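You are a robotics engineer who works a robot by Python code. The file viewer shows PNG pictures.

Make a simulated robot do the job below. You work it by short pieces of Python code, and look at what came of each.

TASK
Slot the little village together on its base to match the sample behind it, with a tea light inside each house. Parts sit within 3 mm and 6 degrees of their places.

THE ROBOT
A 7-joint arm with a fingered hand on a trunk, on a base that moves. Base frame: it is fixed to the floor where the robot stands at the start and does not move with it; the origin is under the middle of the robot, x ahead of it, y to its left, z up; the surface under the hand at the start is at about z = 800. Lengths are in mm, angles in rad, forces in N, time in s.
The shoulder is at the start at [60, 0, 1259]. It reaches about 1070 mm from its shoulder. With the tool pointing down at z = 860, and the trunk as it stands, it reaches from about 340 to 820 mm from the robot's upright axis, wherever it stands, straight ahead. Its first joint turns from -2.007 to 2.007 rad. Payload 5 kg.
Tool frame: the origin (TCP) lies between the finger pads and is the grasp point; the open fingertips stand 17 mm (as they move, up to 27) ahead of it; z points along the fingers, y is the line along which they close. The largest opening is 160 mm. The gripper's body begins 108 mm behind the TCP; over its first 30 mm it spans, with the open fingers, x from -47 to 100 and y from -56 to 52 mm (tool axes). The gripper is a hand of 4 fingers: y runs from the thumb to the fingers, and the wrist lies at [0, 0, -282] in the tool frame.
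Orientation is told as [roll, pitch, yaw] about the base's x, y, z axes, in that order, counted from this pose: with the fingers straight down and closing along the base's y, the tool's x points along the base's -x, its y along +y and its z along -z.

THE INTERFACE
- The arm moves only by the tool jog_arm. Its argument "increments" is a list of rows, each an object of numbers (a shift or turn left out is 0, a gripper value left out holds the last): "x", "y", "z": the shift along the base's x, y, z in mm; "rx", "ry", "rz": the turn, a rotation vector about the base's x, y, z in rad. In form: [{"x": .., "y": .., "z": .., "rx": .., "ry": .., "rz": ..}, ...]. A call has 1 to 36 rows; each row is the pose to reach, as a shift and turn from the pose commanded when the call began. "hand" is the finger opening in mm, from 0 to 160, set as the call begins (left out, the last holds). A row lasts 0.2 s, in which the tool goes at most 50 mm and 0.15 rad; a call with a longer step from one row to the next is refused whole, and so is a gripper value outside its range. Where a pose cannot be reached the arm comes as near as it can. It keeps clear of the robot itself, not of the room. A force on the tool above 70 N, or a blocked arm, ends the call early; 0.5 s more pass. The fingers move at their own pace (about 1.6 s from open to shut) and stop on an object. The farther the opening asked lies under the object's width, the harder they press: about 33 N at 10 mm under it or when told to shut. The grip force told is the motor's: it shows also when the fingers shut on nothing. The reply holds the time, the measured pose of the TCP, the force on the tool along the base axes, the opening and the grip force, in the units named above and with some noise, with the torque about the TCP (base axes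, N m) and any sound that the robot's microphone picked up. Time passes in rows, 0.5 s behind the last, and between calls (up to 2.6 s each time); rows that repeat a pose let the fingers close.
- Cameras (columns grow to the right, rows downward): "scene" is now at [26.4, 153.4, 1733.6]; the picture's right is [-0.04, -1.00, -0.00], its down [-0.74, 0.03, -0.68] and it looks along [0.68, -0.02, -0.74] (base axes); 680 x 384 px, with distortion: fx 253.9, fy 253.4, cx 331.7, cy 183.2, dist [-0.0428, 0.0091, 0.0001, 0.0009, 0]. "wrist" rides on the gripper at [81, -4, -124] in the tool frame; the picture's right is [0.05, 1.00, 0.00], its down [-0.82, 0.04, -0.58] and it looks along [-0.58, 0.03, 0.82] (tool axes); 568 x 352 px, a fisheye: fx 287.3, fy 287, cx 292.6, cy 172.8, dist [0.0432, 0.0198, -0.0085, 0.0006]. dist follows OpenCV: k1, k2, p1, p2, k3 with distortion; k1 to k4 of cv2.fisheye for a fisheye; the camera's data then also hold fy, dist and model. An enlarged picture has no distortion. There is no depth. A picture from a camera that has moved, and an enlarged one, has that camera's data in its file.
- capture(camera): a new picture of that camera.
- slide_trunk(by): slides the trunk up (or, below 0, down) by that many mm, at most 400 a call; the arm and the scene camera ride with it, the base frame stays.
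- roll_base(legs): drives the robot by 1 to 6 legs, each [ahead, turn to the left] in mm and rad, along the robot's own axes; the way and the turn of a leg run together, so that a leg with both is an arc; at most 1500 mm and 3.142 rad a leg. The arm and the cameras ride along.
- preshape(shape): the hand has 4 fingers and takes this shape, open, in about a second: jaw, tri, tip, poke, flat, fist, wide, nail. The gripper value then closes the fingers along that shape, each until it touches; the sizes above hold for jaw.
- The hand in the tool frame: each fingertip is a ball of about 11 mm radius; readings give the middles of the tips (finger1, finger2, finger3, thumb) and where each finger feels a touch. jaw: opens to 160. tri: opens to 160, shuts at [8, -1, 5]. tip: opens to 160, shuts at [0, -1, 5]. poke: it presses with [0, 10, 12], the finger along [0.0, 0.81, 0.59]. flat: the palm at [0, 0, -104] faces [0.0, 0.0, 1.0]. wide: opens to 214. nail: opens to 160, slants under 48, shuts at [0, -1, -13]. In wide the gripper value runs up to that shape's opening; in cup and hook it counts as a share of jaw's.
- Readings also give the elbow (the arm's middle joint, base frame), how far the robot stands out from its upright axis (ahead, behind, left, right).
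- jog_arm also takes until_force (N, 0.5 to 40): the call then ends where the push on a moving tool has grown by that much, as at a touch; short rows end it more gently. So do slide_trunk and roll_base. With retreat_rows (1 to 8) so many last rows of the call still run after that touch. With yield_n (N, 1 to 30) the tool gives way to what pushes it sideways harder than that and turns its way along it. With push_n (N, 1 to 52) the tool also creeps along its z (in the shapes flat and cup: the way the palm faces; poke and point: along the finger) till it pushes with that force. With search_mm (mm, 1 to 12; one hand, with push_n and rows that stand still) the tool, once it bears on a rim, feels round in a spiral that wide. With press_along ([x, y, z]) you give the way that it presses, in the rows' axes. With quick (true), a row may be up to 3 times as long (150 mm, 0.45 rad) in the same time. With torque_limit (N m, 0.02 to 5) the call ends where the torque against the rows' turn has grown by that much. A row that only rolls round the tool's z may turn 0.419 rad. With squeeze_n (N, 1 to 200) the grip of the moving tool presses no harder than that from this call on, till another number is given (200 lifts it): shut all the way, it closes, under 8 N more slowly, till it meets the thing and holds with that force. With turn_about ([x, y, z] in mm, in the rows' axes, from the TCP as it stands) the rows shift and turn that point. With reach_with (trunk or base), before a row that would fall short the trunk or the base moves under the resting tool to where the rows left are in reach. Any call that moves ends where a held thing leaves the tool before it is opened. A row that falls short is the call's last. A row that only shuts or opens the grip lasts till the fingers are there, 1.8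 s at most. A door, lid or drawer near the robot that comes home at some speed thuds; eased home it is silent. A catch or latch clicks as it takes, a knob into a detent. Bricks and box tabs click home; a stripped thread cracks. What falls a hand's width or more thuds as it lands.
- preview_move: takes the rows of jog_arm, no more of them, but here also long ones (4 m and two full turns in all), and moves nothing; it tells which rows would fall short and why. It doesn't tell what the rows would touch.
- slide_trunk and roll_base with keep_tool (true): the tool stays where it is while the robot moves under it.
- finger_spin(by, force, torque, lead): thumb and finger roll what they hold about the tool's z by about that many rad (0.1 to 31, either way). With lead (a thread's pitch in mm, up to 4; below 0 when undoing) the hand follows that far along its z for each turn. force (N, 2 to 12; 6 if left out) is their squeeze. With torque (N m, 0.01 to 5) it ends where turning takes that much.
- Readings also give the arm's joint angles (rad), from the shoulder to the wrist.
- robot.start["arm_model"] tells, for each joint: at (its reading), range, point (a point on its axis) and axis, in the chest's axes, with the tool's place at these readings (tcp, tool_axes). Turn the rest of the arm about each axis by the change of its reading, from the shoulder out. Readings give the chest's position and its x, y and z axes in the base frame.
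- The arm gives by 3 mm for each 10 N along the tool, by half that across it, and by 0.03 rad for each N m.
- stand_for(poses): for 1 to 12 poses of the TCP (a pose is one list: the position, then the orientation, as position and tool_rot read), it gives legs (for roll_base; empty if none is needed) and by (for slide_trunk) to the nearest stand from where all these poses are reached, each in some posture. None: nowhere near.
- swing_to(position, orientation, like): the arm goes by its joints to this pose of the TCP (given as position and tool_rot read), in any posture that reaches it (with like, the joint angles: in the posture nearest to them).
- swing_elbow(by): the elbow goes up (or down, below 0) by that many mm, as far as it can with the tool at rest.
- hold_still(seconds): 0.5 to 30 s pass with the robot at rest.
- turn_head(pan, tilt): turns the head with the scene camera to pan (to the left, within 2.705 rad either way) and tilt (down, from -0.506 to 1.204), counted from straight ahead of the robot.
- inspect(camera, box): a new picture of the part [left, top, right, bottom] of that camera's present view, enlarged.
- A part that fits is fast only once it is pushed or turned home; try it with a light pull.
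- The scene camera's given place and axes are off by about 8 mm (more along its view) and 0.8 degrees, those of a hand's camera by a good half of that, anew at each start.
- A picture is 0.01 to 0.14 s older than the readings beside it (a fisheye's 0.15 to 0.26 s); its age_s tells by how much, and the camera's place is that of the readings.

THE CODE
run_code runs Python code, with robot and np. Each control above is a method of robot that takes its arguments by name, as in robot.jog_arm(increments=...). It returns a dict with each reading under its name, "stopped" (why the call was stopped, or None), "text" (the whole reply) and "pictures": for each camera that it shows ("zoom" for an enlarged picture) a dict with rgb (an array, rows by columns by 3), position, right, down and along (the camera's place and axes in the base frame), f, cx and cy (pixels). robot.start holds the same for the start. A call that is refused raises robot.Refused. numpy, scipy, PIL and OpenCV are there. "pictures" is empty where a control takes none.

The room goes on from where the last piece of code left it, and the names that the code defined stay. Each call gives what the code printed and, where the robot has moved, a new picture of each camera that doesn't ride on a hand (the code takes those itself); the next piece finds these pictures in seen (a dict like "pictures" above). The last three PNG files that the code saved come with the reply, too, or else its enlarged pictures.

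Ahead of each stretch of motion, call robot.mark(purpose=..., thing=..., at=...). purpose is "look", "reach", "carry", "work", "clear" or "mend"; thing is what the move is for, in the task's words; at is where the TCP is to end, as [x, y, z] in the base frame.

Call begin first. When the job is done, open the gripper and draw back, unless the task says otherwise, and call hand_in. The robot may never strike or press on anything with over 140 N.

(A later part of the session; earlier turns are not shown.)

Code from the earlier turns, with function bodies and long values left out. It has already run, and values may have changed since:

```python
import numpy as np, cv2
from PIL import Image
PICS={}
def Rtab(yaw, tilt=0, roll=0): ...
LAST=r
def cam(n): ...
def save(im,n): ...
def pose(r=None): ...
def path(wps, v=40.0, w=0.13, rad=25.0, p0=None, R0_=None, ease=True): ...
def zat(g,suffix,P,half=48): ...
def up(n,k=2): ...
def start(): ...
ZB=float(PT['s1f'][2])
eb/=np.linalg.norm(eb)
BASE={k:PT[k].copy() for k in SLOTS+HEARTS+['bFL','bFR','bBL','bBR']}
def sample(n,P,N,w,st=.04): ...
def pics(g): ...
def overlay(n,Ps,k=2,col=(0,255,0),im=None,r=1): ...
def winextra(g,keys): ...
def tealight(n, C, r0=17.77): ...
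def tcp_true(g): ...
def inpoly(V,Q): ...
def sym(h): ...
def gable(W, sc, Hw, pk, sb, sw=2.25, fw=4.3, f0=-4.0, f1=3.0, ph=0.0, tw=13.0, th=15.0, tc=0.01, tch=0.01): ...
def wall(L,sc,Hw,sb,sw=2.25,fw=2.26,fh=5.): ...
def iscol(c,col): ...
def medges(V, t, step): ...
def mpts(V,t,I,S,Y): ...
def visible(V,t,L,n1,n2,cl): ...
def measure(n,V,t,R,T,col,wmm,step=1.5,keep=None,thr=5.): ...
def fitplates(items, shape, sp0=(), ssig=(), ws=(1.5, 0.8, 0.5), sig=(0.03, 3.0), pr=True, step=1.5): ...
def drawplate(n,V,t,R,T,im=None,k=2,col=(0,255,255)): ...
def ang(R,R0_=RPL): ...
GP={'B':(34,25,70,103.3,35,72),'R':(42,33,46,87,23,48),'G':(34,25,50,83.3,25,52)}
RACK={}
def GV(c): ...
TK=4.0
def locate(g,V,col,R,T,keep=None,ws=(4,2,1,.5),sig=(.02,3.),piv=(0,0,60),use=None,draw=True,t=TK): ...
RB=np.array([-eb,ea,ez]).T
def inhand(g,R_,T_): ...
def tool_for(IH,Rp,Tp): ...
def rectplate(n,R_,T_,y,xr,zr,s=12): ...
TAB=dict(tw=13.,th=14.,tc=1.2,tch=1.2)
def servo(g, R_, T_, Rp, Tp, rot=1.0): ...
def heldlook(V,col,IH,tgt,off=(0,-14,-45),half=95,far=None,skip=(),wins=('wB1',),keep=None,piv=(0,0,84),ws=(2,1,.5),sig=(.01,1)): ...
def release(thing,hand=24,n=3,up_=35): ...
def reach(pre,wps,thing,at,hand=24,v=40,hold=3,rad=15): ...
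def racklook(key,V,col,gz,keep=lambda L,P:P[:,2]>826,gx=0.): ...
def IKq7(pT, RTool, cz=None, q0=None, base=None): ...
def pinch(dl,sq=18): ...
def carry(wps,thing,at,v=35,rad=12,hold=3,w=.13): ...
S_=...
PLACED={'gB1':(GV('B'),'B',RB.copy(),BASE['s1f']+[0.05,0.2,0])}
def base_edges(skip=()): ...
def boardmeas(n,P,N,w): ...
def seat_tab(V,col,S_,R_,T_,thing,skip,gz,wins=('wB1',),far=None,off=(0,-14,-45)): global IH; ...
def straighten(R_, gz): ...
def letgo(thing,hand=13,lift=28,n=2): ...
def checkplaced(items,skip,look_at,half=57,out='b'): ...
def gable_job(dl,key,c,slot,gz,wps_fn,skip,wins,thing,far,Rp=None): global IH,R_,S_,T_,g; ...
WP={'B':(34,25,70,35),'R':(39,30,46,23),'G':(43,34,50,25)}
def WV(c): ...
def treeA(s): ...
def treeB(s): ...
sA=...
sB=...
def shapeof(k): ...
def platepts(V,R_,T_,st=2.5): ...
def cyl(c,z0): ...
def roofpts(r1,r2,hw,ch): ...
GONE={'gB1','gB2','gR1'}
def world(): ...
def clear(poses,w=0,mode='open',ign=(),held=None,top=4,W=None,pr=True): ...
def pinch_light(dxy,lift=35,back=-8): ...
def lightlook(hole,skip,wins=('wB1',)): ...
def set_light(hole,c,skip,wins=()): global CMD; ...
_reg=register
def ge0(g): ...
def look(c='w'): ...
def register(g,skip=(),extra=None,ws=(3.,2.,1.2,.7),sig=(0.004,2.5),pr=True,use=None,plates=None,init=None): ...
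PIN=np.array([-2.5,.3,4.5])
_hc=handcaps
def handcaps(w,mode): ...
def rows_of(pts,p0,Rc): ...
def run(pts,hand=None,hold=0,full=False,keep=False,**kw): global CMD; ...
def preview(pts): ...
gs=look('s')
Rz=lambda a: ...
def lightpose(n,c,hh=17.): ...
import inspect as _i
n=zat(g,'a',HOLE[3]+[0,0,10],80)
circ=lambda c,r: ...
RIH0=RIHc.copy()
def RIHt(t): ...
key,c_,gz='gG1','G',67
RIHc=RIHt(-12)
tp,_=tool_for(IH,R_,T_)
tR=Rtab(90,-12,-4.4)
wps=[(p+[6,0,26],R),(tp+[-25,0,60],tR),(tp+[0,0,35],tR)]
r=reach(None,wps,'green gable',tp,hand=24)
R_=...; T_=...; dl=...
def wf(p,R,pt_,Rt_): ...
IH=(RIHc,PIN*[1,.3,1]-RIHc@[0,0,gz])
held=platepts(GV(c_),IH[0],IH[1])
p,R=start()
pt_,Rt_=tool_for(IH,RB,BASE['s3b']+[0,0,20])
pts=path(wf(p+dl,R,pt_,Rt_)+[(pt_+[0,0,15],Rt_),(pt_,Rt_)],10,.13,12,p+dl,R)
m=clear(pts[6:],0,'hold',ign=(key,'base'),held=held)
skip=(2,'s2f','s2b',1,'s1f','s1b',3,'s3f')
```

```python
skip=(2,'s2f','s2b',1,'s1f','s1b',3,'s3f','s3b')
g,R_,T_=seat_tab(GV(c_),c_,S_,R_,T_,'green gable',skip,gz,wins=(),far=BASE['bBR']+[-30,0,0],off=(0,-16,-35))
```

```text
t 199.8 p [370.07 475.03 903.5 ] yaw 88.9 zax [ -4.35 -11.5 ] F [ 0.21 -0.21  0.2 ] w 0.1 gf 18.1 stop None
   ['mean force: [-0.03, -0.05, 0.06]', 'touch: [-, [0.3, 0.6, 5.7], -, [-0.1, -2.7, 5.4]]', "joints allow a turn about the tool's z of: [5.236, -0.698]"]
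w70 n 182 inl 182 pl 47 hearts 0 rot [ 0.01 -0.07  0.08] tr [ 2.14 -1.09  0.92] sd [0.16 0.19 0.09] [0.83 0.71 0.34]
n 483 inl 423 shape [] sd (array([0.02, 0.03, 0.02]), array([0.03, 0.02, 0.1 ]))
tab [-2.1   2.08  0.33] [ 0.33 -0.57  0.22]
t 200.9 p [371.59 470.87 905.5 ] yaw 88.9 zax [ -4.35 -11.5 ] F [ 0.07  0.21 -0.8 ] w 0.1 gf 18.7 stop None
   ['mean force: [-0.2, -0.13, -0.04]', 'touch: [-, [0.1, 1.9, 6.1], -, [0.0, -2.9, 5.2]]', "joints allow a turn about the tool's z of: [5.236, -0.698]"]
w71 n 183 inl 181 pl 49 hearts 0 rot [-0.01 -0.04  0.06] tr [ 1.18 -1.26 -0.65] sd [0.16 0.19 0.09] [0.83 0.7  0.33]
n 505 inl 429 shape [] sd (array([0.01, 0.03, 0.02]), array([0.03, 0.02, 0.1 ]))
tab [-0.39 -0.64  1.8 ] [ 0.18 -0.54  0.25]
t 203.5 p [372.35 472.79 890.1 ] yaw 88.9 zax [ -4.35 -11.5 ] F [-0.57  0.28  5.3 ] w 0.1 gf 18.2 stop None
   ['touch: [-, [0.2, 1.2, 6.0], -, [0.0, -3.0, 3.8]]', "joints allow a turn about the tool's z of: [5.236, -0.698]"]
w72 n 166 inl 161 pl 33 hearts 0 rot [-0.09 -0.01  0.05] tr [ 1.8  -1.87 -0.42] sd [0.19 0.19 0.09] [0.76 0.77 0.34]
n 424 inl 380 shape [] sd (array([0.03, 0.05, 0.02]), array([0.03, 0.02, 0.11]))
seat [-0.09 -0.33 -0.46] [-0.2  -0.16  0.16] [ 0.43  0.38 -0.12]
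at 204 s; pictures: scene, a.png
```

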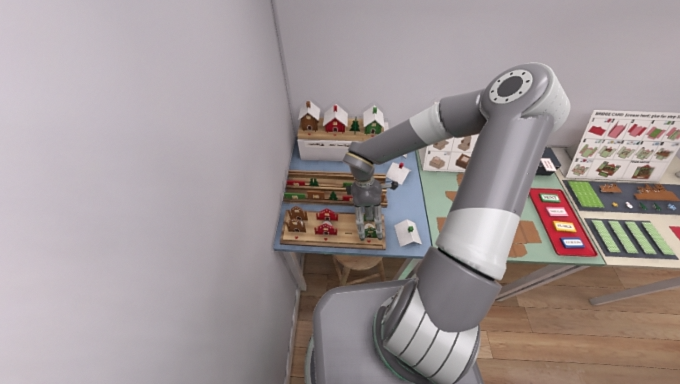

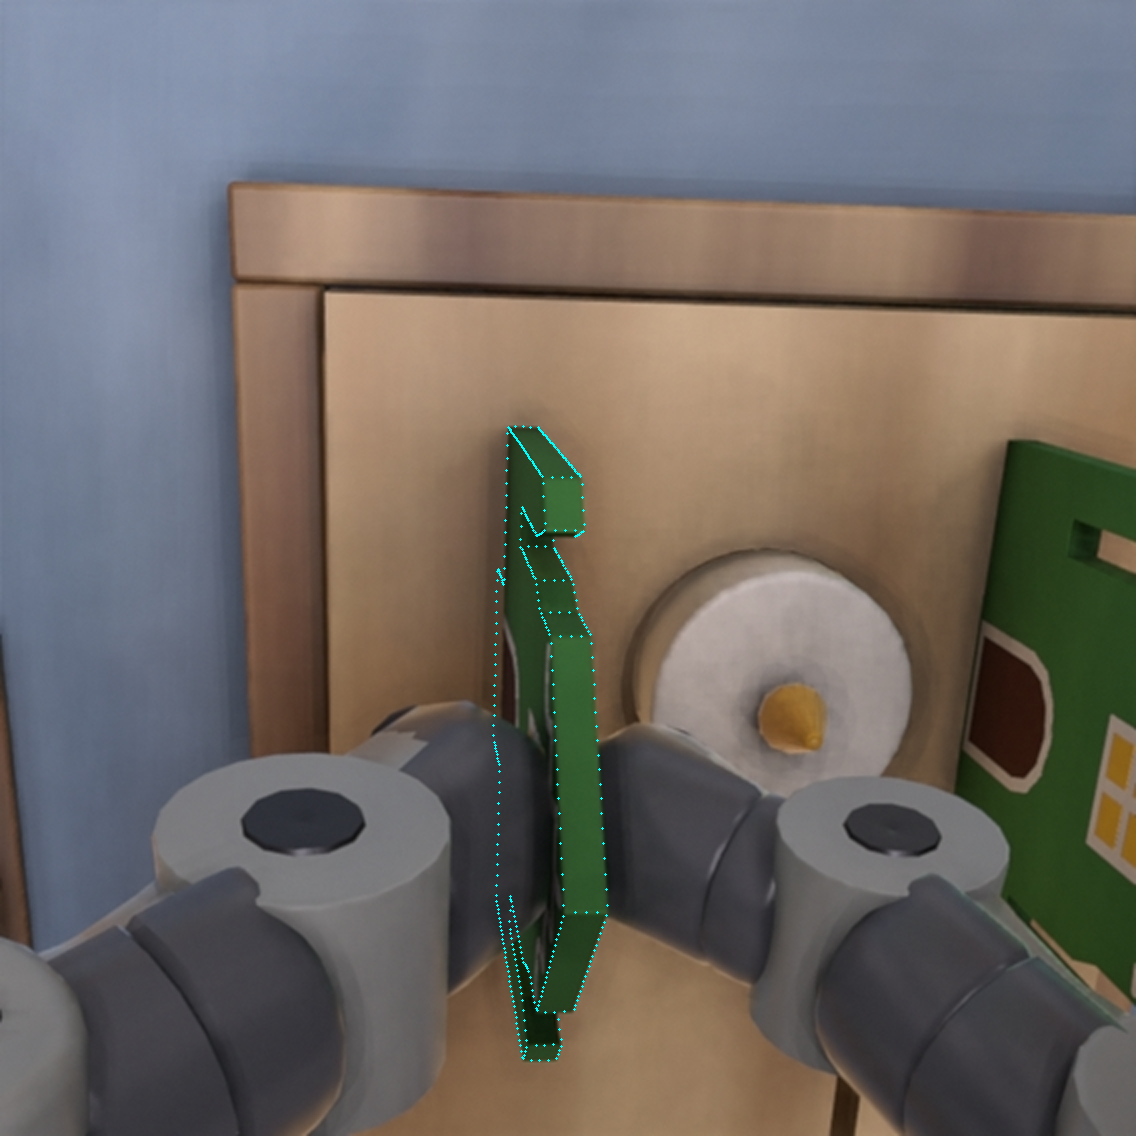

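```python
PLACED[key]=(GV(c_),c_,RB,BASE['s3b']);RIHc=RIH0.copy()
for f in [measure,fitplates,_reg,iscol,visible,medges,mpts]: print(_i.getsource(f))
print(sA,sB,TAB,TK)
print({k:(RACK[k][1].round(1),ang(RACK[k][0])) for k in RACK if k not in GONE})
```

```text
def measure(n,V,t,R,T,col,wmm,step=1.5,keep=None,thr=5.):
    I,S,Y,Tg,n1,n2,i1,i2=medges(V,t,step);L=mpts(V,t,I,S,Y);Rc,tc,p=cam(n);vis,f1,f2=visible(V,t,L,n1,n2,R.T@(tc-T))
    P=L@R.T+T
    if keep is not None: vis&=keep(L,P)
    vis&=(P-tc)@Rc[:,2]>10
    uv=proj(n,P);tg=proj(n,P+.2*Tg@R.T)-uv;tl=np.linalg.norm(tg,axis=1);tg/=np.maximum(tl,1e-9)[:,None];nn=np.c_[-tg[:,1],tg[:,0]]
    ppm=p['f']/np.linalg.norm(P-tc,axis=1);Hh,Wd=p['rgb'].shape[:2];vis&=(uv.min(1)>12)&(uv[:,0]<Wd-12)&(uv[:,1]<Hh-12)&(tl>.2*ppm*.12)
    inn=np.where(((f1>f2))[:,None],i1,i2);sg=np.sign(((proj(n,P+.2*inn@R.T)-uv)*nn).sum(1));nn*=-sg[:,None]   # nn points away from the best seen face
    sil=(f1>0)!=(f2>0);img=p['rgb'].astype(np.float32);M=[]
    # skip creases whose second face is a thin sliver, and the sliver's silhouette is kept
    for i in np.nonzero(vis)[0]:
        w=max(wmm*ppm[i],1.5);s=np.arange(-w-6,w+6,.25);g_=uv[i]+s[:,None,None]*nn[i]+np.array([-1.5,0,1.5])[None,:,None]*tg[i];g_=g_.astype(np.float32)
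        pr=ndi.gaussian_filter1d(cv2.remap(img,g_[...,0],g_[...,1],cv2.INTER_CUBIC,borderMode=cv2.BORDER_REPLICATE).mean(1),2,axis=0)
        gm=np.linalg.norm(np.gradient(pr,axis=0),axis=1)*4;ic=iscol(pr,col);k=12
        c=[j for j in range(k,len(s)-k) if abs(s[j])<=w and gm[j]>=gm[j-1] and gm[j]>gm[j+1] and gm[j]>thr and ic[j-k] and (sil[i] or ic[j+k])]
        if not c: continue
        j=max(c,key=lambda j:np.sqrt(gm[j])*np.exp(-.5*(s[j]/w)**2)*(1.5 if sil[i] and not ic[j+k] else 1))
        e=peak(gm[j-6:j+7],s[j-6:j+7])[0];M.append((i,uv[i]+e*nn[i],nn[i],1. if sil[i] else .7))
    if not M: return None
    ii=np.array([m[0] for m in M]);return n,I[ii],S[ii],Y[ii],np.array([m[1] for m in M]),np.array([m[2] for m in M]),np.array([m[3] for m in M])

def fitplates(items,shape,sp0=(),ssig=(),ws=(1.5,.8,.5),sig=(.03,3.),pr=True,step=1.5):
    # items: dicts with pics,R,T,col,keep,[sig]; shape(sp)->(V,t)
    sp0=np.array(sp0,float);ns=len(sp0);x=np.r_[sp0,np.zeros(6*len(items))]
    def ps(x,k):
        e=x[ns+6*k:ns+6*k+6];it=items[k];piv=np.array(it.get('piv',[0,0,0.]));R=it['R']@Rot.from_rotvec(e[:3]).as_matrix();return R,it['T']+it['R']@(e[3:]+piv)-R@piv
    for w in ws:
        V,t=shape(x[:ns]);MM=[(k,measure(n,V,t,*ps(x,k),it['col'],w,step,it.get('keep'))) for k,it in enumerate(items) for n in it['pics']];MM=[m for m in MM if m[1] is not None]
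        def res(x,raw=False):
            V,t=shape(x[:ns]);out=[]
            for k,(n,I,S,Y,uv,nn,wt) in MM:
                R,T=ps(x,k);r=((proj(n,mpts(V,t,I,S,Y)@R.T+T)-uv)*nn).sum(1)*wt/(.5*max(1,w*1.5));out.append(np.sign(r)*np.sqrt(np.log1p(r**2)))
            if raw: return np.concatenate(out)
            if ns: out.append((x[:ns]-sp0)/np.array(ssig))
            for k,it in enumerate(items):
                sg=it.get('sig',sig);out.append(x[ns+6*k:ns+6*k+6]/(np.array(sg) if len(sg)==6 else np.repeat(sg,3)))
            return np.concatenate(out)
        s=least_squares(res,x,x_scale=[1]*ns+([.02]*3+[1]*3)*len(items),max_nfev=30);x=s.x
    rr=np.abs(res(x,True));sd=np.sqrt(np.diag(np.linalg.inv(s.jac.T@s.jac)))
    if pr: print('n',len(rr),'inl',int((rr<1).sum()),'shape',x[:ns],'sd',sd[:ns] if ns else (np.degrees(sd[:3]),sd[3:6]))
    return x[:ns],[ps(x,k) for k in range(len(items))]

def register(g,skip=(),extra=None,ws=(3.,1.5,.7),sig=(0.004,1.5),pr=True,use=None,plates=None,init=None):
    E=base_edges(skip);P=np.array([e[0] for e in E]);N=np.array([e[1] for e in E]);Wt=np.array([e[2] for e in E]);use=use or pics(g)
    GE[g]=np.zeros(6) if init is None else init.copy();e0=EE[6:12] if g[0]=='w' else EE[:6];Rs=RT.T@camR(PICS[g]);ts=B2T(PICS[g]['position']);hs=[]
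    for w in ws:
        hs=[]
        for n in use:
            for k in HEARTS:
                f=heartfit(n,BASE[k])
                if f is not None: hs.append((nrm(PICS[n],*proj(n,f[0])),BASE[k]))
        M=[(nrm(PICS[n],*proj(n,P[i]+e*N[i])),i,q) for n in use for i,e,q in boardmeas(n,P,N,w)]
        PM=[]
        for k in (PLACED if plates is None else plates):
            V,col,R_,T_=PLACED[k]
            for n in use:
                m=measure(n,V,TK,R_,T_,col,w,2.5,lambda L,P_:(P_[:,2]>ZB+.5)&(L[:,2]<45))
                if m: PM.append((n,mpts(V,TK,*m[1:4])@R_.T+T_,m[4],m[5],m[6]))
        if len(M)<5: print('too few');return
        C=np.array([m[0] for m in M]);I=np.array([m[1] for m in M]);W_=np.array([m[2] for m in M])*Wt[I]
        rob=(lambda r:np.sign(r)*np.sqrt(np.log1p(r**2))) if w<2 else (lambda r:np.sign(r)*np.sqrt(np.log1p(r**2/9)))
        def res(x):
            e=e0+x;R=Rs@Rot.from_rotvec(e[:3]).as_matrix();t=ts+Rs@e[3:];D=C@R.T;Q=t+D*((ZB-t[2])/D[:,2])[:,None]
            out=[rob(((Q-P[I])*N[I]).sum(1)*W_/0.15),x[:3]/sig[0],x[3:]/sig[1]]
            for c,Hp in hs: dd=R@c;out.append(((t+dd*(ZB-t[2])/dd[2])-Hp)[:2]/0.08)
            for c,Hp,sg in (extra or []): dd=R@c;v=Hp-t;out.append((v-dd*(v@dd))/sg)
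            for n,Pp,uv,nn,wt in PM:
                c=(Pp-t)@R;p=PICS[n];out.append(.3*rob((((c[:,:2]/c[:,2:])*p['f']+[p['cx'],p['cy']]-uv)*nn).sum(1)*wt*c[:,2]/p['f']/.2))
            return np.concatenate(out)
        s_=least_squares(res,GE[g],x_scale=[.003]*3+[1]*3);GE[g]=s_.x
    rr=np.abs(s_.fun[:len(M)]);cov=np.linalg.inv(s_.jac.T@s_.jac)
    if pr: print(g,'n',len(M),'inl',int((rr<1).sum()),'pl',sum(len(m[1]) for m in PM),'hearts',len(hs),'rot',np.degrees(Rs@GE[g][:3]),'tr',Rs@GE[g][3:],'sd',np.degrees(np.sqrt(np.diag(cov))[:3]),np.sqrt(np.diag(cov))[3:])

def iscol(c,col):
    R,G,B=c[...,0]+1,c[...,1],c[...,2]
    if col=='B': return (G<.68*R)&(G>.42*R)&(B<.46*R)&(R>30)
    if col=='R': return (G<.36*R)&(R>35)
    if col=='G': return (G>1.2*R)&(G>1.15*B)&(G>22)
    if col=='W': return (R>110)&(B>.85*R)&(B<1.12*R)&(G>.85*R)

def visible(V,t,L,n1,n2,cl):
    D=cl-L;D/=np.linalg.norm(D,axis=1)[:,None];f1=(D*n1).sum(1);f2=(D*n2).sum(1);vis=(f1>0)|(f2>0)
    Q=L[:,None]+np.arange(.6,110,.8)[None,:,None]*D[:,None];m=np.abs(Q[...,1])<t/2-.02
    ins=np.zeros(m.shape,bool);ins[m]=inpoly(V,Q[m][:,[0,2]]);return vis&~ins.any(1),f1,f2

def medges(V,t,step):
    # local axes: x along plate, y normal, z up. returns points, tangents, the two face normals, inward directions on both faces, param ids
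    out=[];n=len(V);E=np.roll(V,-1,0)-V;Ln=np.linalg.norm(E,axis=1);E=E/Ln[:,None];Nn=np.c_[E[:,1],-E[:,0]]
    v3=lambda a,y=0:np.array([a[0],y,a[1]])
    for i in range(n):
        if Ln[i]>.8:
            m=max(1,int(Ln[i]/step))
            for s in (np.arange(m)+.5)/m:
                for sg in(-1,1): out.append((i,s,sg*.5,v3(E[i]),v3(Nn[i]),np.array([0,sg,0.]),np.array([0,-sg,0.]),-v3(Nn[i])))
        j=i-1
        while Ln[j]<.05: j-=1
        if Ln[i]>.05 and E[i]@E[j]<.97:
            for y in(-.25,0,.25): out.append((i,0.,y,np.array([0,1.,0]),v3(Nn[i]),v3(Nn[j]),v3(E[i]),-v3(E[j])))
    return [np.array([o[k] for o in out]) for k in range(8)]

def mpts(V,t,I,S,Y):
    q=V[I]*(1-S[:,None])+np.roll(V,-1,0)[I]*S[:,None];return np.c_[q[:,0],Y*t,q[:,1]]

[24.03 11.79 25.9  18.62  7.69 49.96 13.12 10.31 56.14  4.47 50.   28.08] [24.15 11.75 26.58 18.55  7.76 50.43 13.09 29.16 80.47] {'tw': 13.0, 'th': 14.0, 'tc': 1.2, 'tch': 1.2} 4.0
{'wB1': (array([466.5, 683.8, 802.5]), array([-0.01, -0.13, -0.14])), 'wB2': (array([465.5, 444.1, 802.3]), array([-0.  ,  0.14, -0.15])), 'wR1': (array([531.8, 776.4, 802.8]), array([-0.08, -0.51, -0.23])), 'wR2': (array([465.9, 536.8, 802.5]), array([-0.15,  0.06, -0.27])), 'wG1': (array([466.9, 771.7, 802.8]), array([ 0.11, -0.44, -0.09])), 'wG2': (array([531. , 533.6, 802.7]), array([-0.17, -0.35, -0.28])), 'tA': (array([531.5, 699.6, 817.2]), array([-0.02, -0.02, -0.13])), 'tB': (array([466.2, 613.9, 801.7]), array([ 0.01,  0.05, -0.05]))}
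at 204 s; pictures: none, as the robot has not moved
```

```python
RA=Rz(-90)@RB
HN={'B':1,'R':2,'G':3}
def wallspot(c,side):
    h=HN[c];f,b=BASE['s%df'%h],BASE['s%db'%h];C=(f+b)/2;return C+side*GP[c][1]*eb
def tcp_for(Pgrip,R): return Pgrip-R@(PIN*[1,.3,1])
for key_,c,side,shape,yp,tl,yq,h in [('wG2','G',-1,'tip',90,0,0,0),('wR1','R',1,'tip',90,10,-180,0),('wR2','R',-1,'jaw',-90,0,-180,17),('wB2','B',-1,'jaw',-90,0,-180,17),('wB1','B',1,'jaw',90,0,0,17),('wG1','G',1,'jaw',90,3,0,18)]:
    gzz=WP[c][2]-6;print(key_,shape)
    R=Rtab(yp,tl,-4.4);tp=tcp_for(RACK[key_][1]+[0,0,gzz],R);print(' pick',tp,IKq7(tp,R)[1:4])
    for w,m in((20,'open'),(0,'hold')) if shape=='tip' else ((20,'jaw'),): clear([(tp+[0,0,z],R) for z in(35,20,10,0)],w,m,ign=(key_,))
    R=Rtab(yq,tl,-4.4);tp=tcp_for(wallspot(c,side)+[0,0,gzz+h],R);print(' place',tp)
    for w,m in((4,'hold'),(12,.5),(12,'open')) if shape=='tip' else ((4,'jaw'),(12,'jaw')): clear([(tp+[0,0,z],R) for z in(35,20,10,0)],w,m,ign=(key_,))
gs=look('s');n=zat(gs,'a',pose()[0]+[0,40,200],70);save(Image.fromarray(PICS[n]['rgb']),'a')
```

```text
wG2 tip
 pick [531.44 531.11 851.18] [np.float64(-2.85), np.float64(-2.64), np.float64(-2.65)]
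  clr [('rail2', 15.6, [0, -22, 4], 3), ('PgG1', 18.3, [30, 126, -12], 3), ('rail3', 23.3, [0, -22, 4], 3), ('wR2', 24.0, [0, 35, -14], 3)]
  clr [('rail2', 14.4, [0, -10, 4], 3), ('wR2', 15.3, [30, 93, 2], 3), ('wB2', 18.5, [30, 88, -21], 3), ('rail1', 28.8, [-30, 94, 6], 3)]
 place [338.3  447.08 868.95]
  clr [('TL1', 4.1, [0, 12, 6], 3), ('PgG2', 16.6, [0, -13, 4], 3), ('PgG1', 21.7, [0, -13, 4], 3), ('base', 30.5, [0, -13, 4], 3)]
  clr [('TL1', 2.2, [0, 16, 6], 3), ('PgG2', 17.5, [0, -17, 4], 3), ('PgG1', 22.4, [0, -17, 4], 3), ('PgR2', 24.5, [-30, 110, -3], 3)]
  clr [('TL1', 2.2, [0, 16, 6], 3), ('PgG2', 17.5, [0, -17, 4], 3), ('PgR2', 18.8, [-30, 126, -12], 3), ('PgR1', 19.2, [30, 126, -12], 3)]
wR1 tip
 pick [532.2  773.12 846.77] [np.float64(-2.8), np.float64(-2.55), np.float64(-2.48)]
  clr [('rail2', 12.0, [0, -22, 4], 3), ('wall', 16.2, [-30, 126, -12], 0), ('rail3', 20.2, [0, -22, 4], 3), ('wG1', 20.3, [0, 35, -14], 3)]
  clr [('rail2', 10.1, [0, -10, 4], 3), ('wG1', 10.9, [30, 90, -12], 3), ('wB1', 11.8, [30, 83, -34], 3), ('wall', 12.5, [-30, 94, 6], 0)]
 place [344.68 665.83 864.44]
  clr [('PgB2', -1.8, [0, -51, -50], 3), ('PgR2', 4.8, [30, 92, -3], 3), ('PgR1', 8.4, [-30, 94, 6], 3), ('TL2', 8.6, [0, 18, 0], 3)]
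  clr [('PgB2', -2.4, [0, -54, -52], 3), ('PgR2', 5.5, [0, 43, -38], 3), ('TL2', 6.0, [0, 19, 3], 3), ('PgB1', 17.3, [0, -37, -29], 3)]
  clr [('PgB2', -2.4, [0, -54, -52], 3), ('PgR2', 5.5, [0, 43, -38], 3), ('TL2', 6.0, [0, 19, 3], 3), ('PgB1', 17.3, [0, -37, -29], 3)]
wR2 jaw
 pick [465.45 539.34 847.01] [np.float64(0.85), np.float64(1.01), np.float64(0.85)]
  clr [('rail1', 14.6, [0, -22, 4], 3), ('wG2', 19.4, [-30, 35, -14], 3), ('tB', 23.0, [30, 20, 6], 3), ('wB2', 24.7, [-30, 20, 6], 1)]
 place [343.74 599.83 881.95]
  clr [('PgR2', -1.9, [30, 12, 6], 3), ('PgR1', -1.4, [-30, 12, 6], 3), ('TL2', 18.2, [0, -13, 4], 3), ('base', 43.5, [0, -13, 4], 3)]
  clr [('PgR2', 1.0, [30, 16, 6], 3), ('PgR1', 1.4, [-30, 16, 6], 3), ('TL2', 15.3, [0, -17, 4], 3), ('base', 43.2, [0, -17, 4], 3)]
wB2 jaw
 pick [465.1  446.58 870.83] [np.float64(0.6), np.float64(0.81), np.float64(0.69)]
  clr [('wR2', 21.6, [30, 20, 6], 3), ('PgG1', 24.9, [0, -57, -52], 3), ('wG2', 34.1, [30, 27, -4], 3), ('rail1', 37.4, [0, -22, 4], 3)]
 place [344.12 717.73 905.95]
  clr [('PgB1', -1.2, [-30, 12, 6], 3), ('PgB2', -0.2, [30, 12, 6], 3), ('wall', 27.0, [0, 0, -310], 0), ('PgR1', 34.6, [-30, 12, 6], 3)]
  clr [('PgB1', 1.6, [-30, 16, 6], 3), ('PgB2', 2.3, [30, 16, 6], 3), ('wall', 27.0, [0, 0, -310], 0), ('PgR1', 32.1, [-30, 16, 6], 3)]
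wB1 jaw
 pick [466.93 681.26 871.  ] [np.float64(-2.58), np.float64(-2.35), np.float64(-2.33)]
  clr [('wG1', 17.2, [-30, 20, 6], 3), ('tA', 18.6, [0, -37, -25], 3), ('tB', 21.8, [30, 20, 6], 3), ('rail1', 37.6, [0, -22, 4], 3)]
 place [339.27 766.86 905.95]
  clr [('PgB2', -1.2, [-30, 12, 6], 3), ('PgB1', -0.2, [30, 12, 6], 3), ('wall', 3.7, [-30, 47, -50], 0), ('TL3', 36.8, [0, -13, 4], 3)]
  clr [('PgB2', 1.6, [-30, 16, 6], 3), ('wall', 1.9, [-30, 49, -51], 0), ('PgB1', 2.3, [30, 16, 6], 3), ('TL3', 35.6, [0, -17, 4], 3)]
wG1 jaw
 pick [467.31 769.   851.12] [np.float64(-2.55), np.float64(-2.31), np.float64(-2.28)]
  clr [('wall', 12.5, [0, 0, -250], 0), ('wB1', 16.3, [30, 20, 6], 1), ('rail1', 18.7, [0, -22, 4], 3), ('wR1', 20.4, [0, -37, -25], 3)]
 place [338.22 497.08 886.81]
  clr [('PgG2', -1.8, [30, 12, 6], 3), ('PgG1', 1.1, [-30, 12, 6], 3), ('TL1', 18.9, [0, -13, 4], 3), ('base', 48.4, [0, -13, 4], 3)]
  clr [('PgG2', 1.1, [30, 16, 6], 3), ('PgG1', 3.9, [-30, 16, 6], 3), ('TL1', 17.1, [0, -17, 4], 3), ('base', 48.0, [0, -17, 4], 3)]
Traceback (most recent call last):
  File "code96", line 12, in <module>
    gs=look('s');n=zat(gs,'a',pose()[0]+[0,40,200],70);save(Image.fromarray(PICS[n]['rgb']),'a')
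                                                       ~~~~^^^^^^^^^^^^^^^^^^^^^^^^^^^^^^^^^^^^^
  File "code21", line 42, in save
    def save(im,n): Image.fromarray(im).save(n+'.png')
                    ~~~~~~~~~~~~~~~^^^^
TypeError: a bytes-like object is required, not 'Image'
at 204 s; pictures: 442_zoom.png
```

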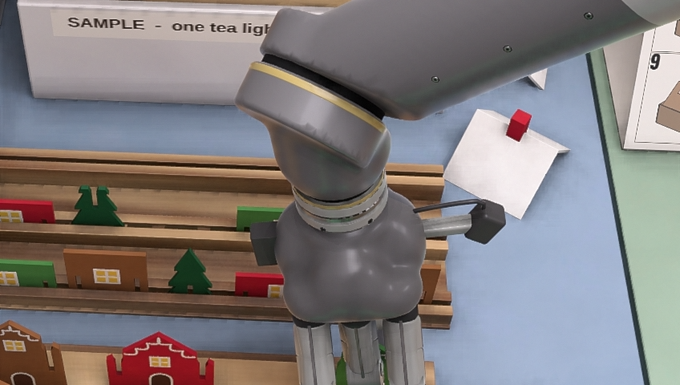

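```python
p,R=pose();n=zat(gs,'b',p+R@[0,0,-200],57)
im=up(n);print(im.shape)
for z in range(-100,-341,-20):
    im=overlay(n,[p+R@[x,0,z] for x in range(-100,101,10)],im=im,col=(0,255,0) if z%100 else (255,0,0),r=2)
im=overlay(n,[p+R@[x,0,z] for x in(-50,0,50) for z in range(-100,-341,-5)],im=im,col=(255,255,0),r=1)
save(im,'a')
# earlier wider views for the block
print([k for k in PICS if k[0]=='s' and '_' not in k][-8:])
```

```text
(770, 1360, 3)
['s137', 's139', 's141', 's148', 's150', 's163', 's168', 's173']
at 204 s; pictures: a.png
```

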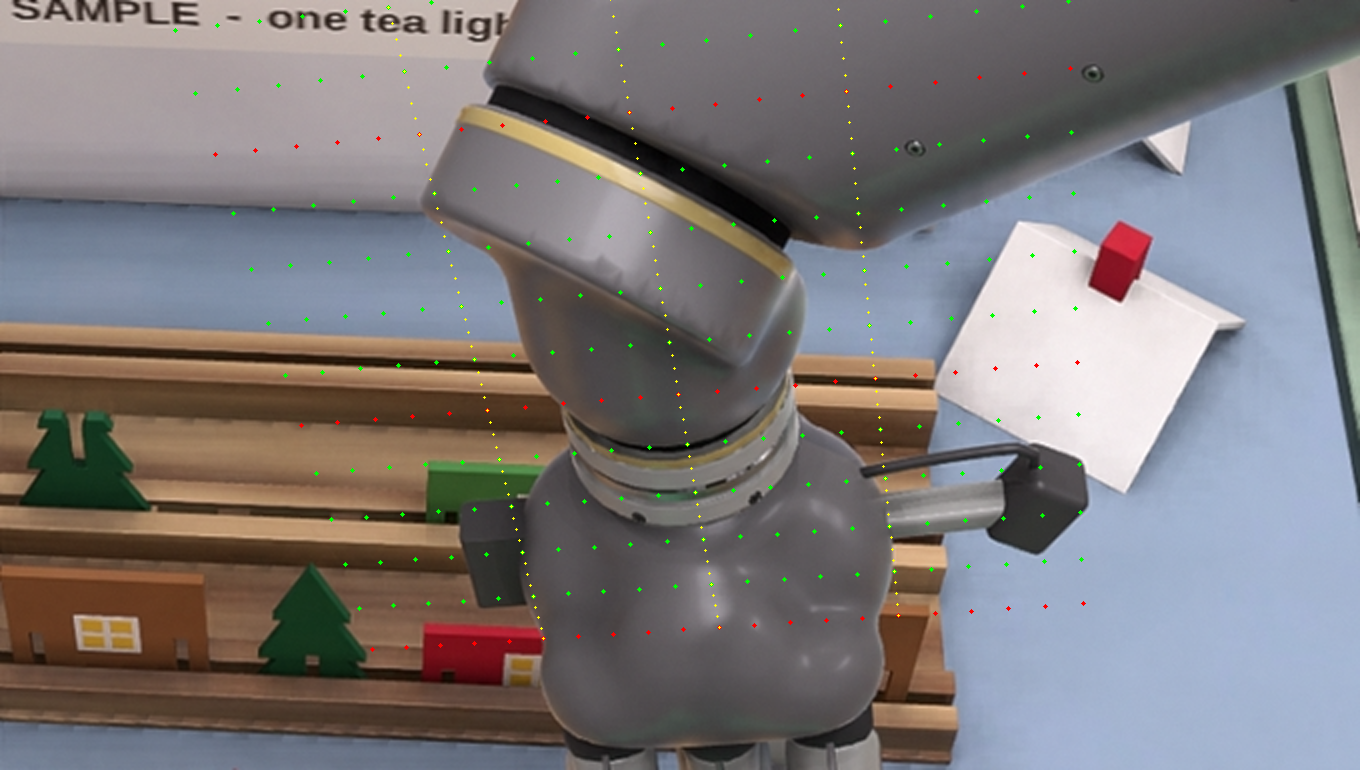

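```python
_hc0=_hc
def _hc(w,mode):
    C=_hc0(w,mode);C=np.vstack([C,[[-58,0,z,8] for z in(-133,-141,-149)]]);C[:,0]+=PIN[0]*0;return C
def hpose(tp,R): return tp+R@[PIN[0],0,0],R      # real hand centre for a camera-derived TCP
def unocc(g,others,hand=None):
    tc=cam(g)[1]
    def f(L,P):
        ok=P[:,2]>ZB+.5 if others is not None else np.ones(len(P),bool)
        for V,Rq,Tq in others or []:
            c=Rq.T@(tc-Tq);Q=(P-Tq)@Rq;D=c-Q
            for y in(-2.4,0,2.4):
                s=(y-Q[:,1])/np.where(np.abs(D[:,1])<1e-6,1e-6,D[:,1]);X=Q+s[:,None]*D
                ok&=~((s>0)&(s<1)&inpoly(V,X[:,[0,2]]))
        if hand is not None:
            pt,Rt=tcp_true(g);C=handcaps(*hand);C=C[(C[:,2]>-100)];Cw=(C[:,:3]+[PIN[0],0,0])@Rt.T+pt;D=tc-P;Ln=np.linalg.norm(D,axis=1);D=D/Ln[:,None]
            v=Cw[None]-P[:,None];s=(v*D[:,None]).sum(2);dd=np.linalg.norm(v-s[...,None]*D[:,None],axis=2);ok&=~((s>0)&(dd<C[None,:,3]+.5)).any(1)
        return ok
    return f
p,R=letgo('green gable',hand=14)
run([(p+[0,0,z],R) for z in(3,12,28)],hand=14,keep=True)
key,c_,gz='wG2','G',44.5
R_,T_=RACK[key];IH=(RIH0,PIN*[1,.3,1]-RIH0@[0,0,gz]);tp,_=tool_for(IH,R_,T_);tR=Rtab(90,0,-4.4)
p,R=start()
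wps=[(p+[6,0,24],R),(tp+[-22,-8,92],tR),(tp+[0,0,60],tR),(tp+[0,0,32],tR)]
pts=path(wps,40,.13,15,p,R);m=clear(path(wps,10,.13,15,p,R),20,'open');clear(pts[:3],20,'hold')
if m>8: r=reach(None,wps,'green side wall',tp,hand=20)
if r is not None and not r['stopped']:
    g,R_,T_,dl=racklook(key,WV(c_),c_,gz,keep=lambda L,P:P[:,2]>821)
    checkplaced([('gG1',GV('G'),'G',RB,BASE['s3b'])],skip,BASE['s3b']+[-25,0,40],40)
```

```text
t 206.1 p [372.56 472.72 890.3 ] yaw 88.9 zax [ -4.35 -11.5 ] F [ 0.07  0.07 -0.5 ] w 12.4 gf 0.0 stop None
   ['mean force: [0.15, 0.07, 0.46]', "joints allow a turn about the tool's z of: [5.236, -0.698]"]
t 207.0 p [371.51 472.07 914.9 ] yaw 88.9 zax [ -4.35 -11.39] F [-0.42 -0.   -0.4 ] w 12.4 gf 0.0 stop None
   ["joints allow a turn about the tool's z of: [5.236, -0.698]"]
  clr [('PgG1', 5.0, [0, -22, 4], 0), ('wG2', 19.1, [0, -22, 4], 26), ('PgG2', 28.8, [0, 30, -7], 0), ('wR2', 41.2, [0, 20, 6], 26)]
  clr [('PgG1', 18.8, [0, 20, 6], 0), ('PgG2', 32.8, [-30, 94, 6], 0), ('wB2', 53.7, [0, -22, 4], 2), ('TL1', 69.1, [0, 20, 6], 0)]
n 95 inl 90 shape [] sd (array([0.27, 0.21, 0.15]), array([0.2 , 0.29, 0.42]))
w74 rack shift [-0.24 -0.72  0.58] [-0.04 -0.47 -0.35] move [158.41  60.83 -61.21]
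n 46 inl 41 shape [] sd (array([0.12, 0.21, 0.19]), array([0.2 , 0.12, 0.23]))
gG1 [ 0.06 -0.52  0.12] [-0.11 -0.1   0.04]
at 207 s; pictures: scene, a.png, b.png
```

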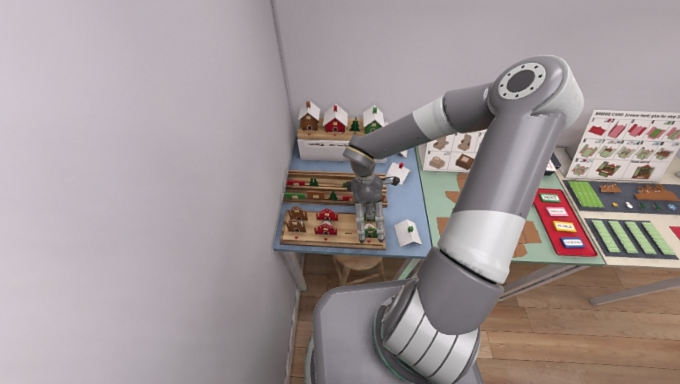

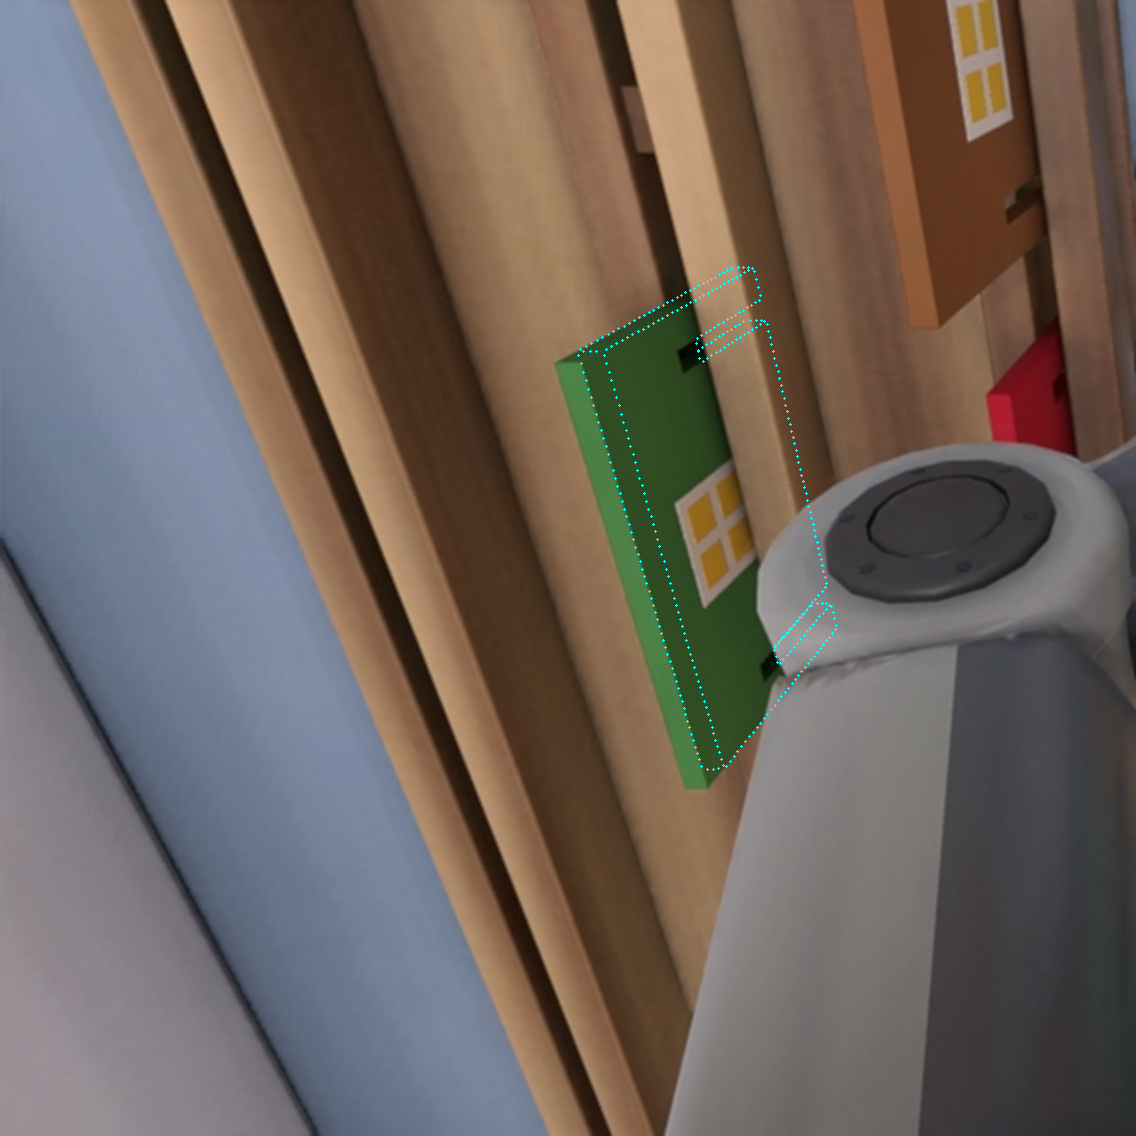

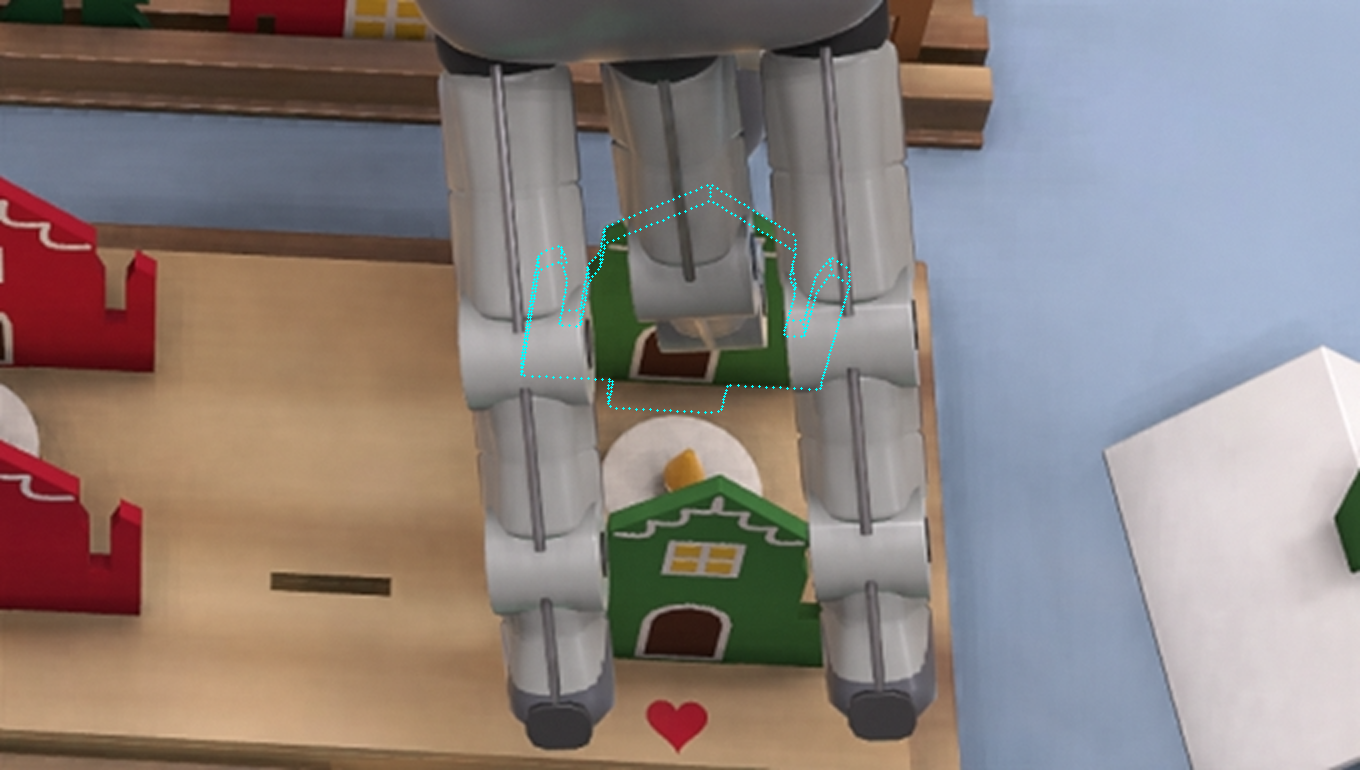

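```python
p,R=start()
wps=[(p+[0,0,28],R),(tp+[-25,-8,92],tR),(tp+[0,0,62],tR),(tp+[0,0,32],tR)]
pts=path(wps,10,.13,15,p,R);m=clear(pts[2:],20,'open')
r=None
if m>5: r=reach(None,wps,'green side wall',tp,hand=20)
if r is not None and not r['stopped']:
    g,R_,T_,dl=racklook(key,WV(c_),c_,gz,keep=lambda L,P:P[:,2]>821)
    checkplaced([('gG1',GV('G'),'G',RB,BASE['s3b'])],skip,BASE['s3b']+[-25,0,40],40)
```

```text
clr [('PgG1', 12.5, [0, -22, 4], 0), ('wG2', 19.1, [0, -22, 4], 25), ('PgG2', 35.4, [0, 23, 3], 0), ('wR2', 41.2, [0, 20, 6], 25)]
t 209.0 p [531.94 530.47 884.2 ] yaw 89.8 zax [-4.52 -0.1 ] F [0.28 0.29 0.4 ] w 18.2 gf 0.0 stop None
   ['mean force: [0.2, -0.1, -0.34]', "joints allow a turn about the tool's z of: [6.283, -0.349]"]
   tips [[30.4, 124.8, -15.0], [-0.2, 20.2, 7.5], [-30.3, 124.0, -14.8], [0.1, -23.2, 3.6]] q [0.611, 1.21, 0.916, 1.571, -1.388, 1.196, -2.649] elbow [ 308.94  300.82 1373.3 ] chestz 1260.2
n 199 inl 172 shape [] sd (array([0.07, 0.21, 0.04]), array([0.12, 0.05, 0.29]))
w76 rack shift [ 0.15 -0.38  0.54] [ 0.31 -0.08 -0.39] move [ -2.29   2.73 -31.81]
n 293 inl 285 shape [] sd (array([0.05, 0.06, 0.07]), array([0.05, 0.1 , 0.2 ]))
gG1 [ 0.08 -0.43  0.06] [-0.03 -0.1   0.12]
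at 209 s; pictures: scene, a.png, b.png
```

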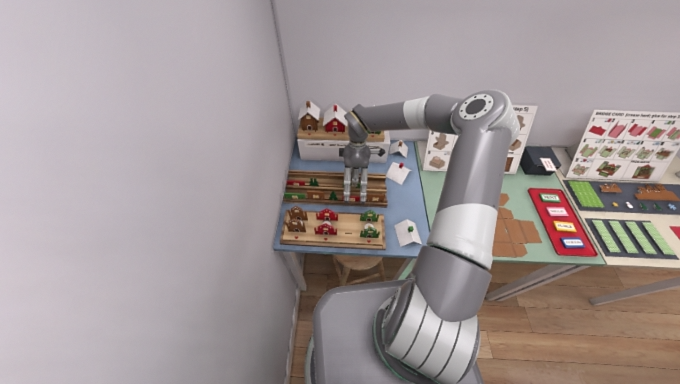

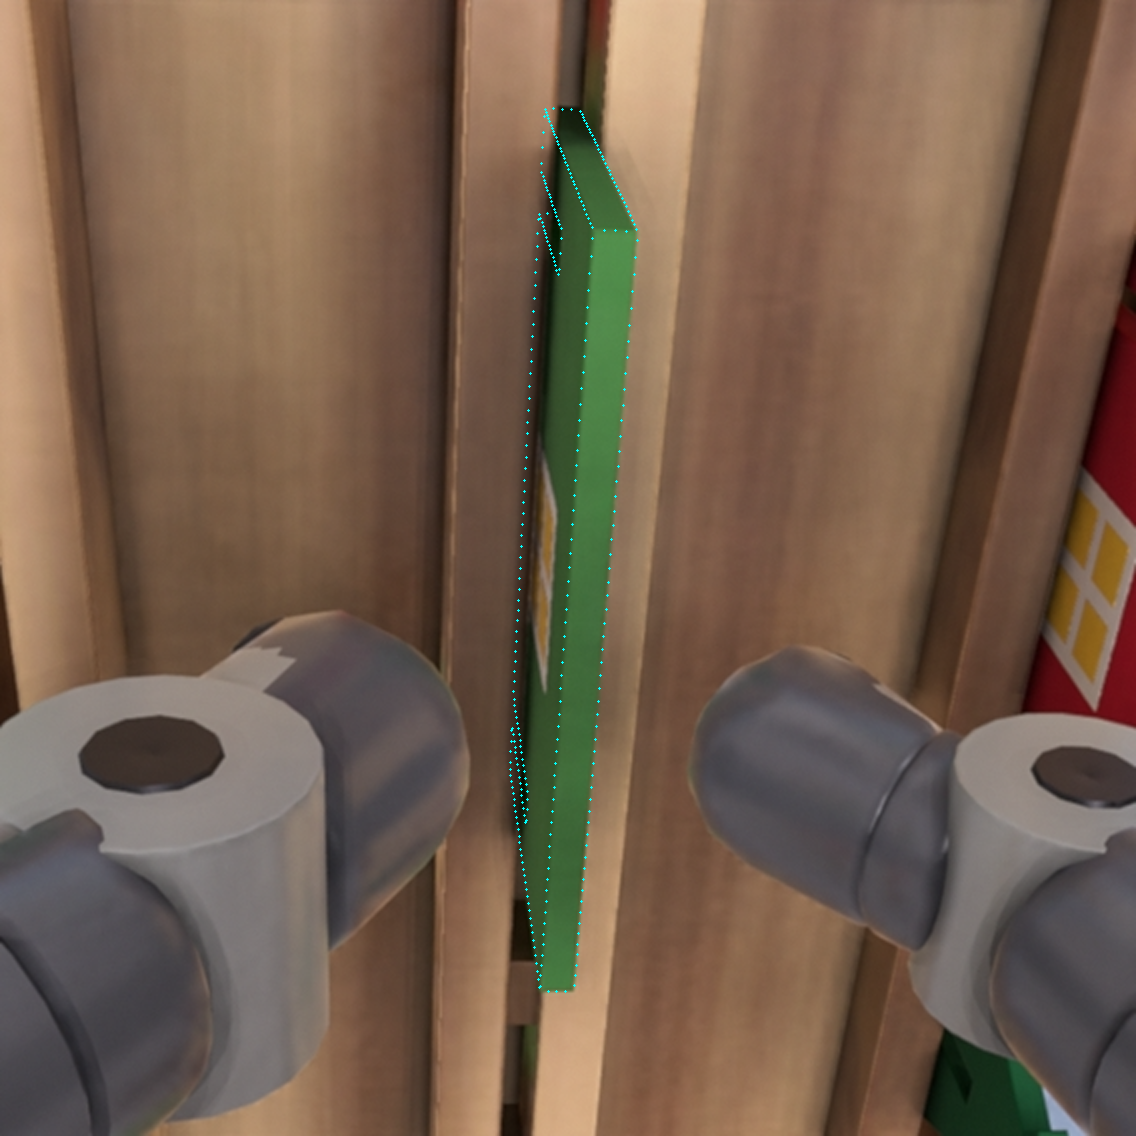

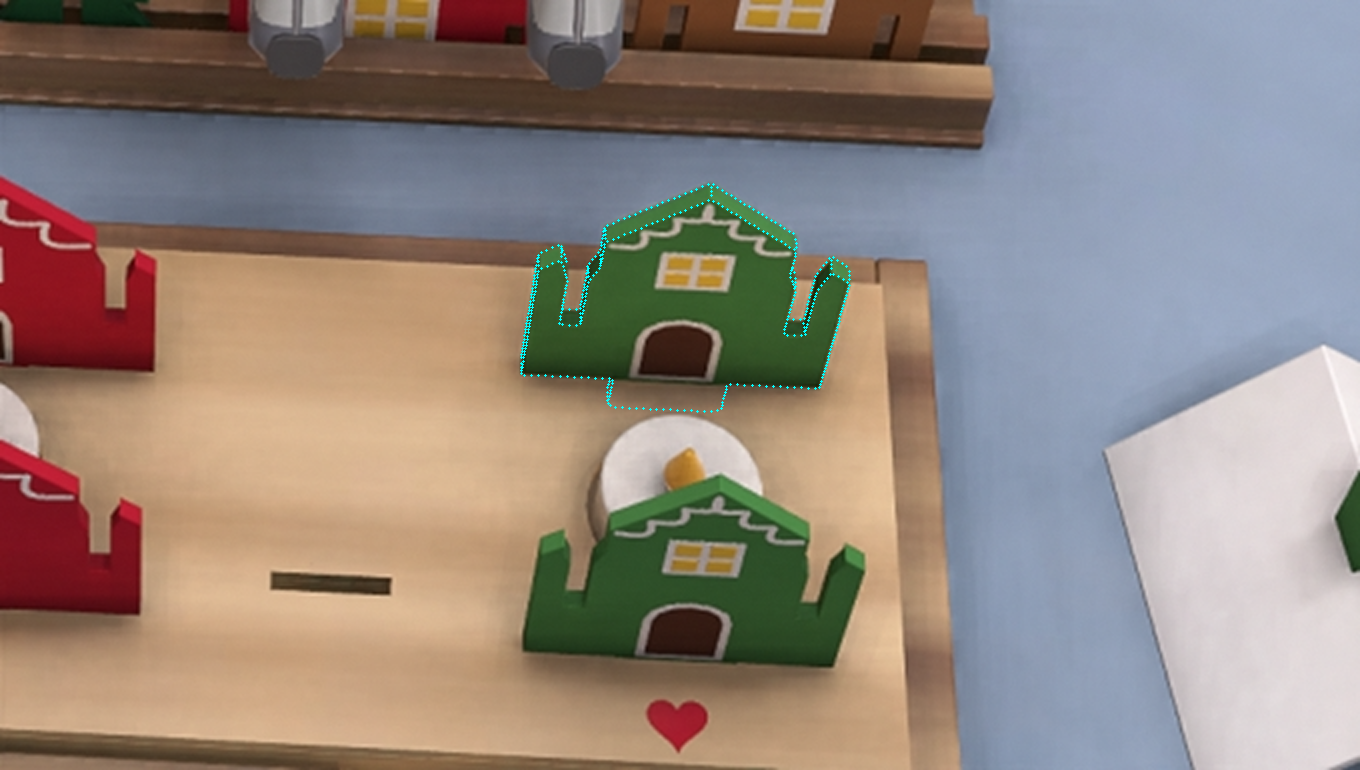

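```python
def gables_of(c):
    h=HN[c];return sorted([k for k,v in PLACED.items() if k[0]=='g' and k[1]==c],key=lambda k:PLACED[k][3][0])
ALLSKIP=(1,2,3,'s1f','s1b','s2f','s2b','s3f','s3b')
def walllook(c,side,IH,hand=(4,'hold'),half=115,Rp=None,zf=None,ws=(3,2,1,.5),sig=(.02,2),far=None):
    V=WV(c);Hw,sb,sc=WP[c][2],WP[c][3],WP[c][1];S=wallspot(c,side);g=look();p,R=pose();Tw=p+R@IH[1]
    n=zat(g,'a',(Tw+[0,0,Hw*.5]+S+[0,0,sb])/2+R[:,0]*[1,1,0]*8,half);zat(g,'b',S+R[:,0]*[1,1,0]*sc+[0,0,sb+8],55)
    zat(g,'c',S+R[:,0]*[1,1,0]*60 if far is None else far,120)
    register(g,skip=ALLSKIP+(('tr',) if 'tA' in PLACED else ()),plates=[k for k in PLACED if k[1]!=c]);pt,Rt=tcp_true(g)
    oth=[(v[0],v[2],v[3]) for v in PLACED.values()];gz_=(IH[0].T@(PIN-IH[1]))[2]
    Rw,Tw=locate(g,V,c,Rt@IH[0],pt+Rt@IH[1],keep=unocc(g,oth,hand),sig=sig,piv=(0,0,gz_),ws=ws,use=[g+'_a',g+'_b'],draw=False)
    im=drawplate(n,V,TK,Rw,Tw);imb=drawplate(g+'_b',V,TK,Rw,Tw);E=[]
    for k,sx in zip(gables_of(c),(-1,1)):
        Vg,_,Rg,Tg=PLACED[k];o2=[(v[0],v[2],v[3]) for kk,v in PLACED.items() if kk!=k]+[(V,Rw,Tw)]
        Rg,Tg=locate(g,Vg,c,Rg,Tg,keep=unocc(g,o2,hand),sig=(.01,.002,.004,.6,.5,.3),piv=(0,0,0),ws=(1.5,.8,.5),use=[g+'_a',g+'_b'],draw=False)
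        im=drawplate(n,Vg,TK,Rg,Tg,im=im,col=(255,255,0));imb=drawplate(g+'_b',Vg,TK,Rg,Tg,im=imb,col=(255,255,0))
        sw=sx*np.sign(Rw[0,0]);gs_=Tg+Rg@[side*GP[c][1]*np.sign(Rg[1,0]),0,sb];gt=Tg+Rg@[side*GP[c][1]*np.sign(Rg[1,0]),0,Hw-4]
        e1=Tw+Rw@[sw*sc,0,0]-gs_;e2=Tw+Rw@[sw*sc,0,sb]-gt;E.append([e1[0],e2[1],e1[1],e1[2]+sb]);print('  ',k,Tg-PLACED[k][3],ang(Rg),'e(a,b,bfoot,h)',np.array(E[-1]))
    save(im,'a');save(imb,'b');E=np.array(E);print('wall',Tw-S,ang(Rw,Rp if Rp is not None else Rz(-90*np.sign(Rw[0,0]))@RB));return g,Rw,Tw,E
def wall_carry(dl,key,c,side,gz,Rp,wps_fn,thing,mode='hold',sq=18,gx=0,hov=16):
    global IH
    IH=(RIHc,PIN*[1,.3,1]-RIHc@[gx,0,gz]);S=wallspot(c,side);pt_,Rt_=tool_for(IH,Rp,S+[0,0,WP[c][2]+hov]);pt_=pt_+[-2,1,0]
    p,R=start();W_=lambda p:wps_fn(p,R,pt_,Rt_)+[(pt_,Rt_)]
    pts=path(W_(p+dl),10,.05,12,p+dl,R);m=clear([q for q in pts if q[0][2]>p[2]+dl[2]+24],4,mode,ign=(key,),held=platepts(WV(c),*IH))
    if m<3 or not preview(path(W_(p+dl),35,.13,12,p,R)): return False
    if not pinch(dl,sq): print('NO GRIP');return False
    p,R=start();r=carry(W_(p),thing,pt_-[0,0,WP[c][2]+hov]);GONE.add(key)
    return not(r is None or r['stopped'] or 'out of reach' in r['text'])
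RIHc=RIH0
def wf(p,R,pt_,Rt_): return [(p+[0,0,30],R),(p+[-6,-4,96],R),(np.array([440,478,964.]),Rtab(45,0,-4.4)),(pt_+[8,-2,26],Rtab(4,0,-4.4)),(pt_+[0,0,14],Rt_)]
side=-1;Rp=Rz(-90)@RB
ok=wall_carry(dl,key,c_,side,gz,Rp,wf,'green side wall');print(ok)
if ok: g,Rw,Tw,E=walllook(c_,side,IH);IH=inhand(g,Rw,Tw)
```

```text
clr [('PgG2', 2.8, 'held', 41), ('PgG1', 3.2, 'held', 41), ('rail2', 11.8, 'held', 0), ('wB2', 28.1, [30, 94, 6], 0)]
False
at 209 s; pictures: none, as the robot has not moved
```

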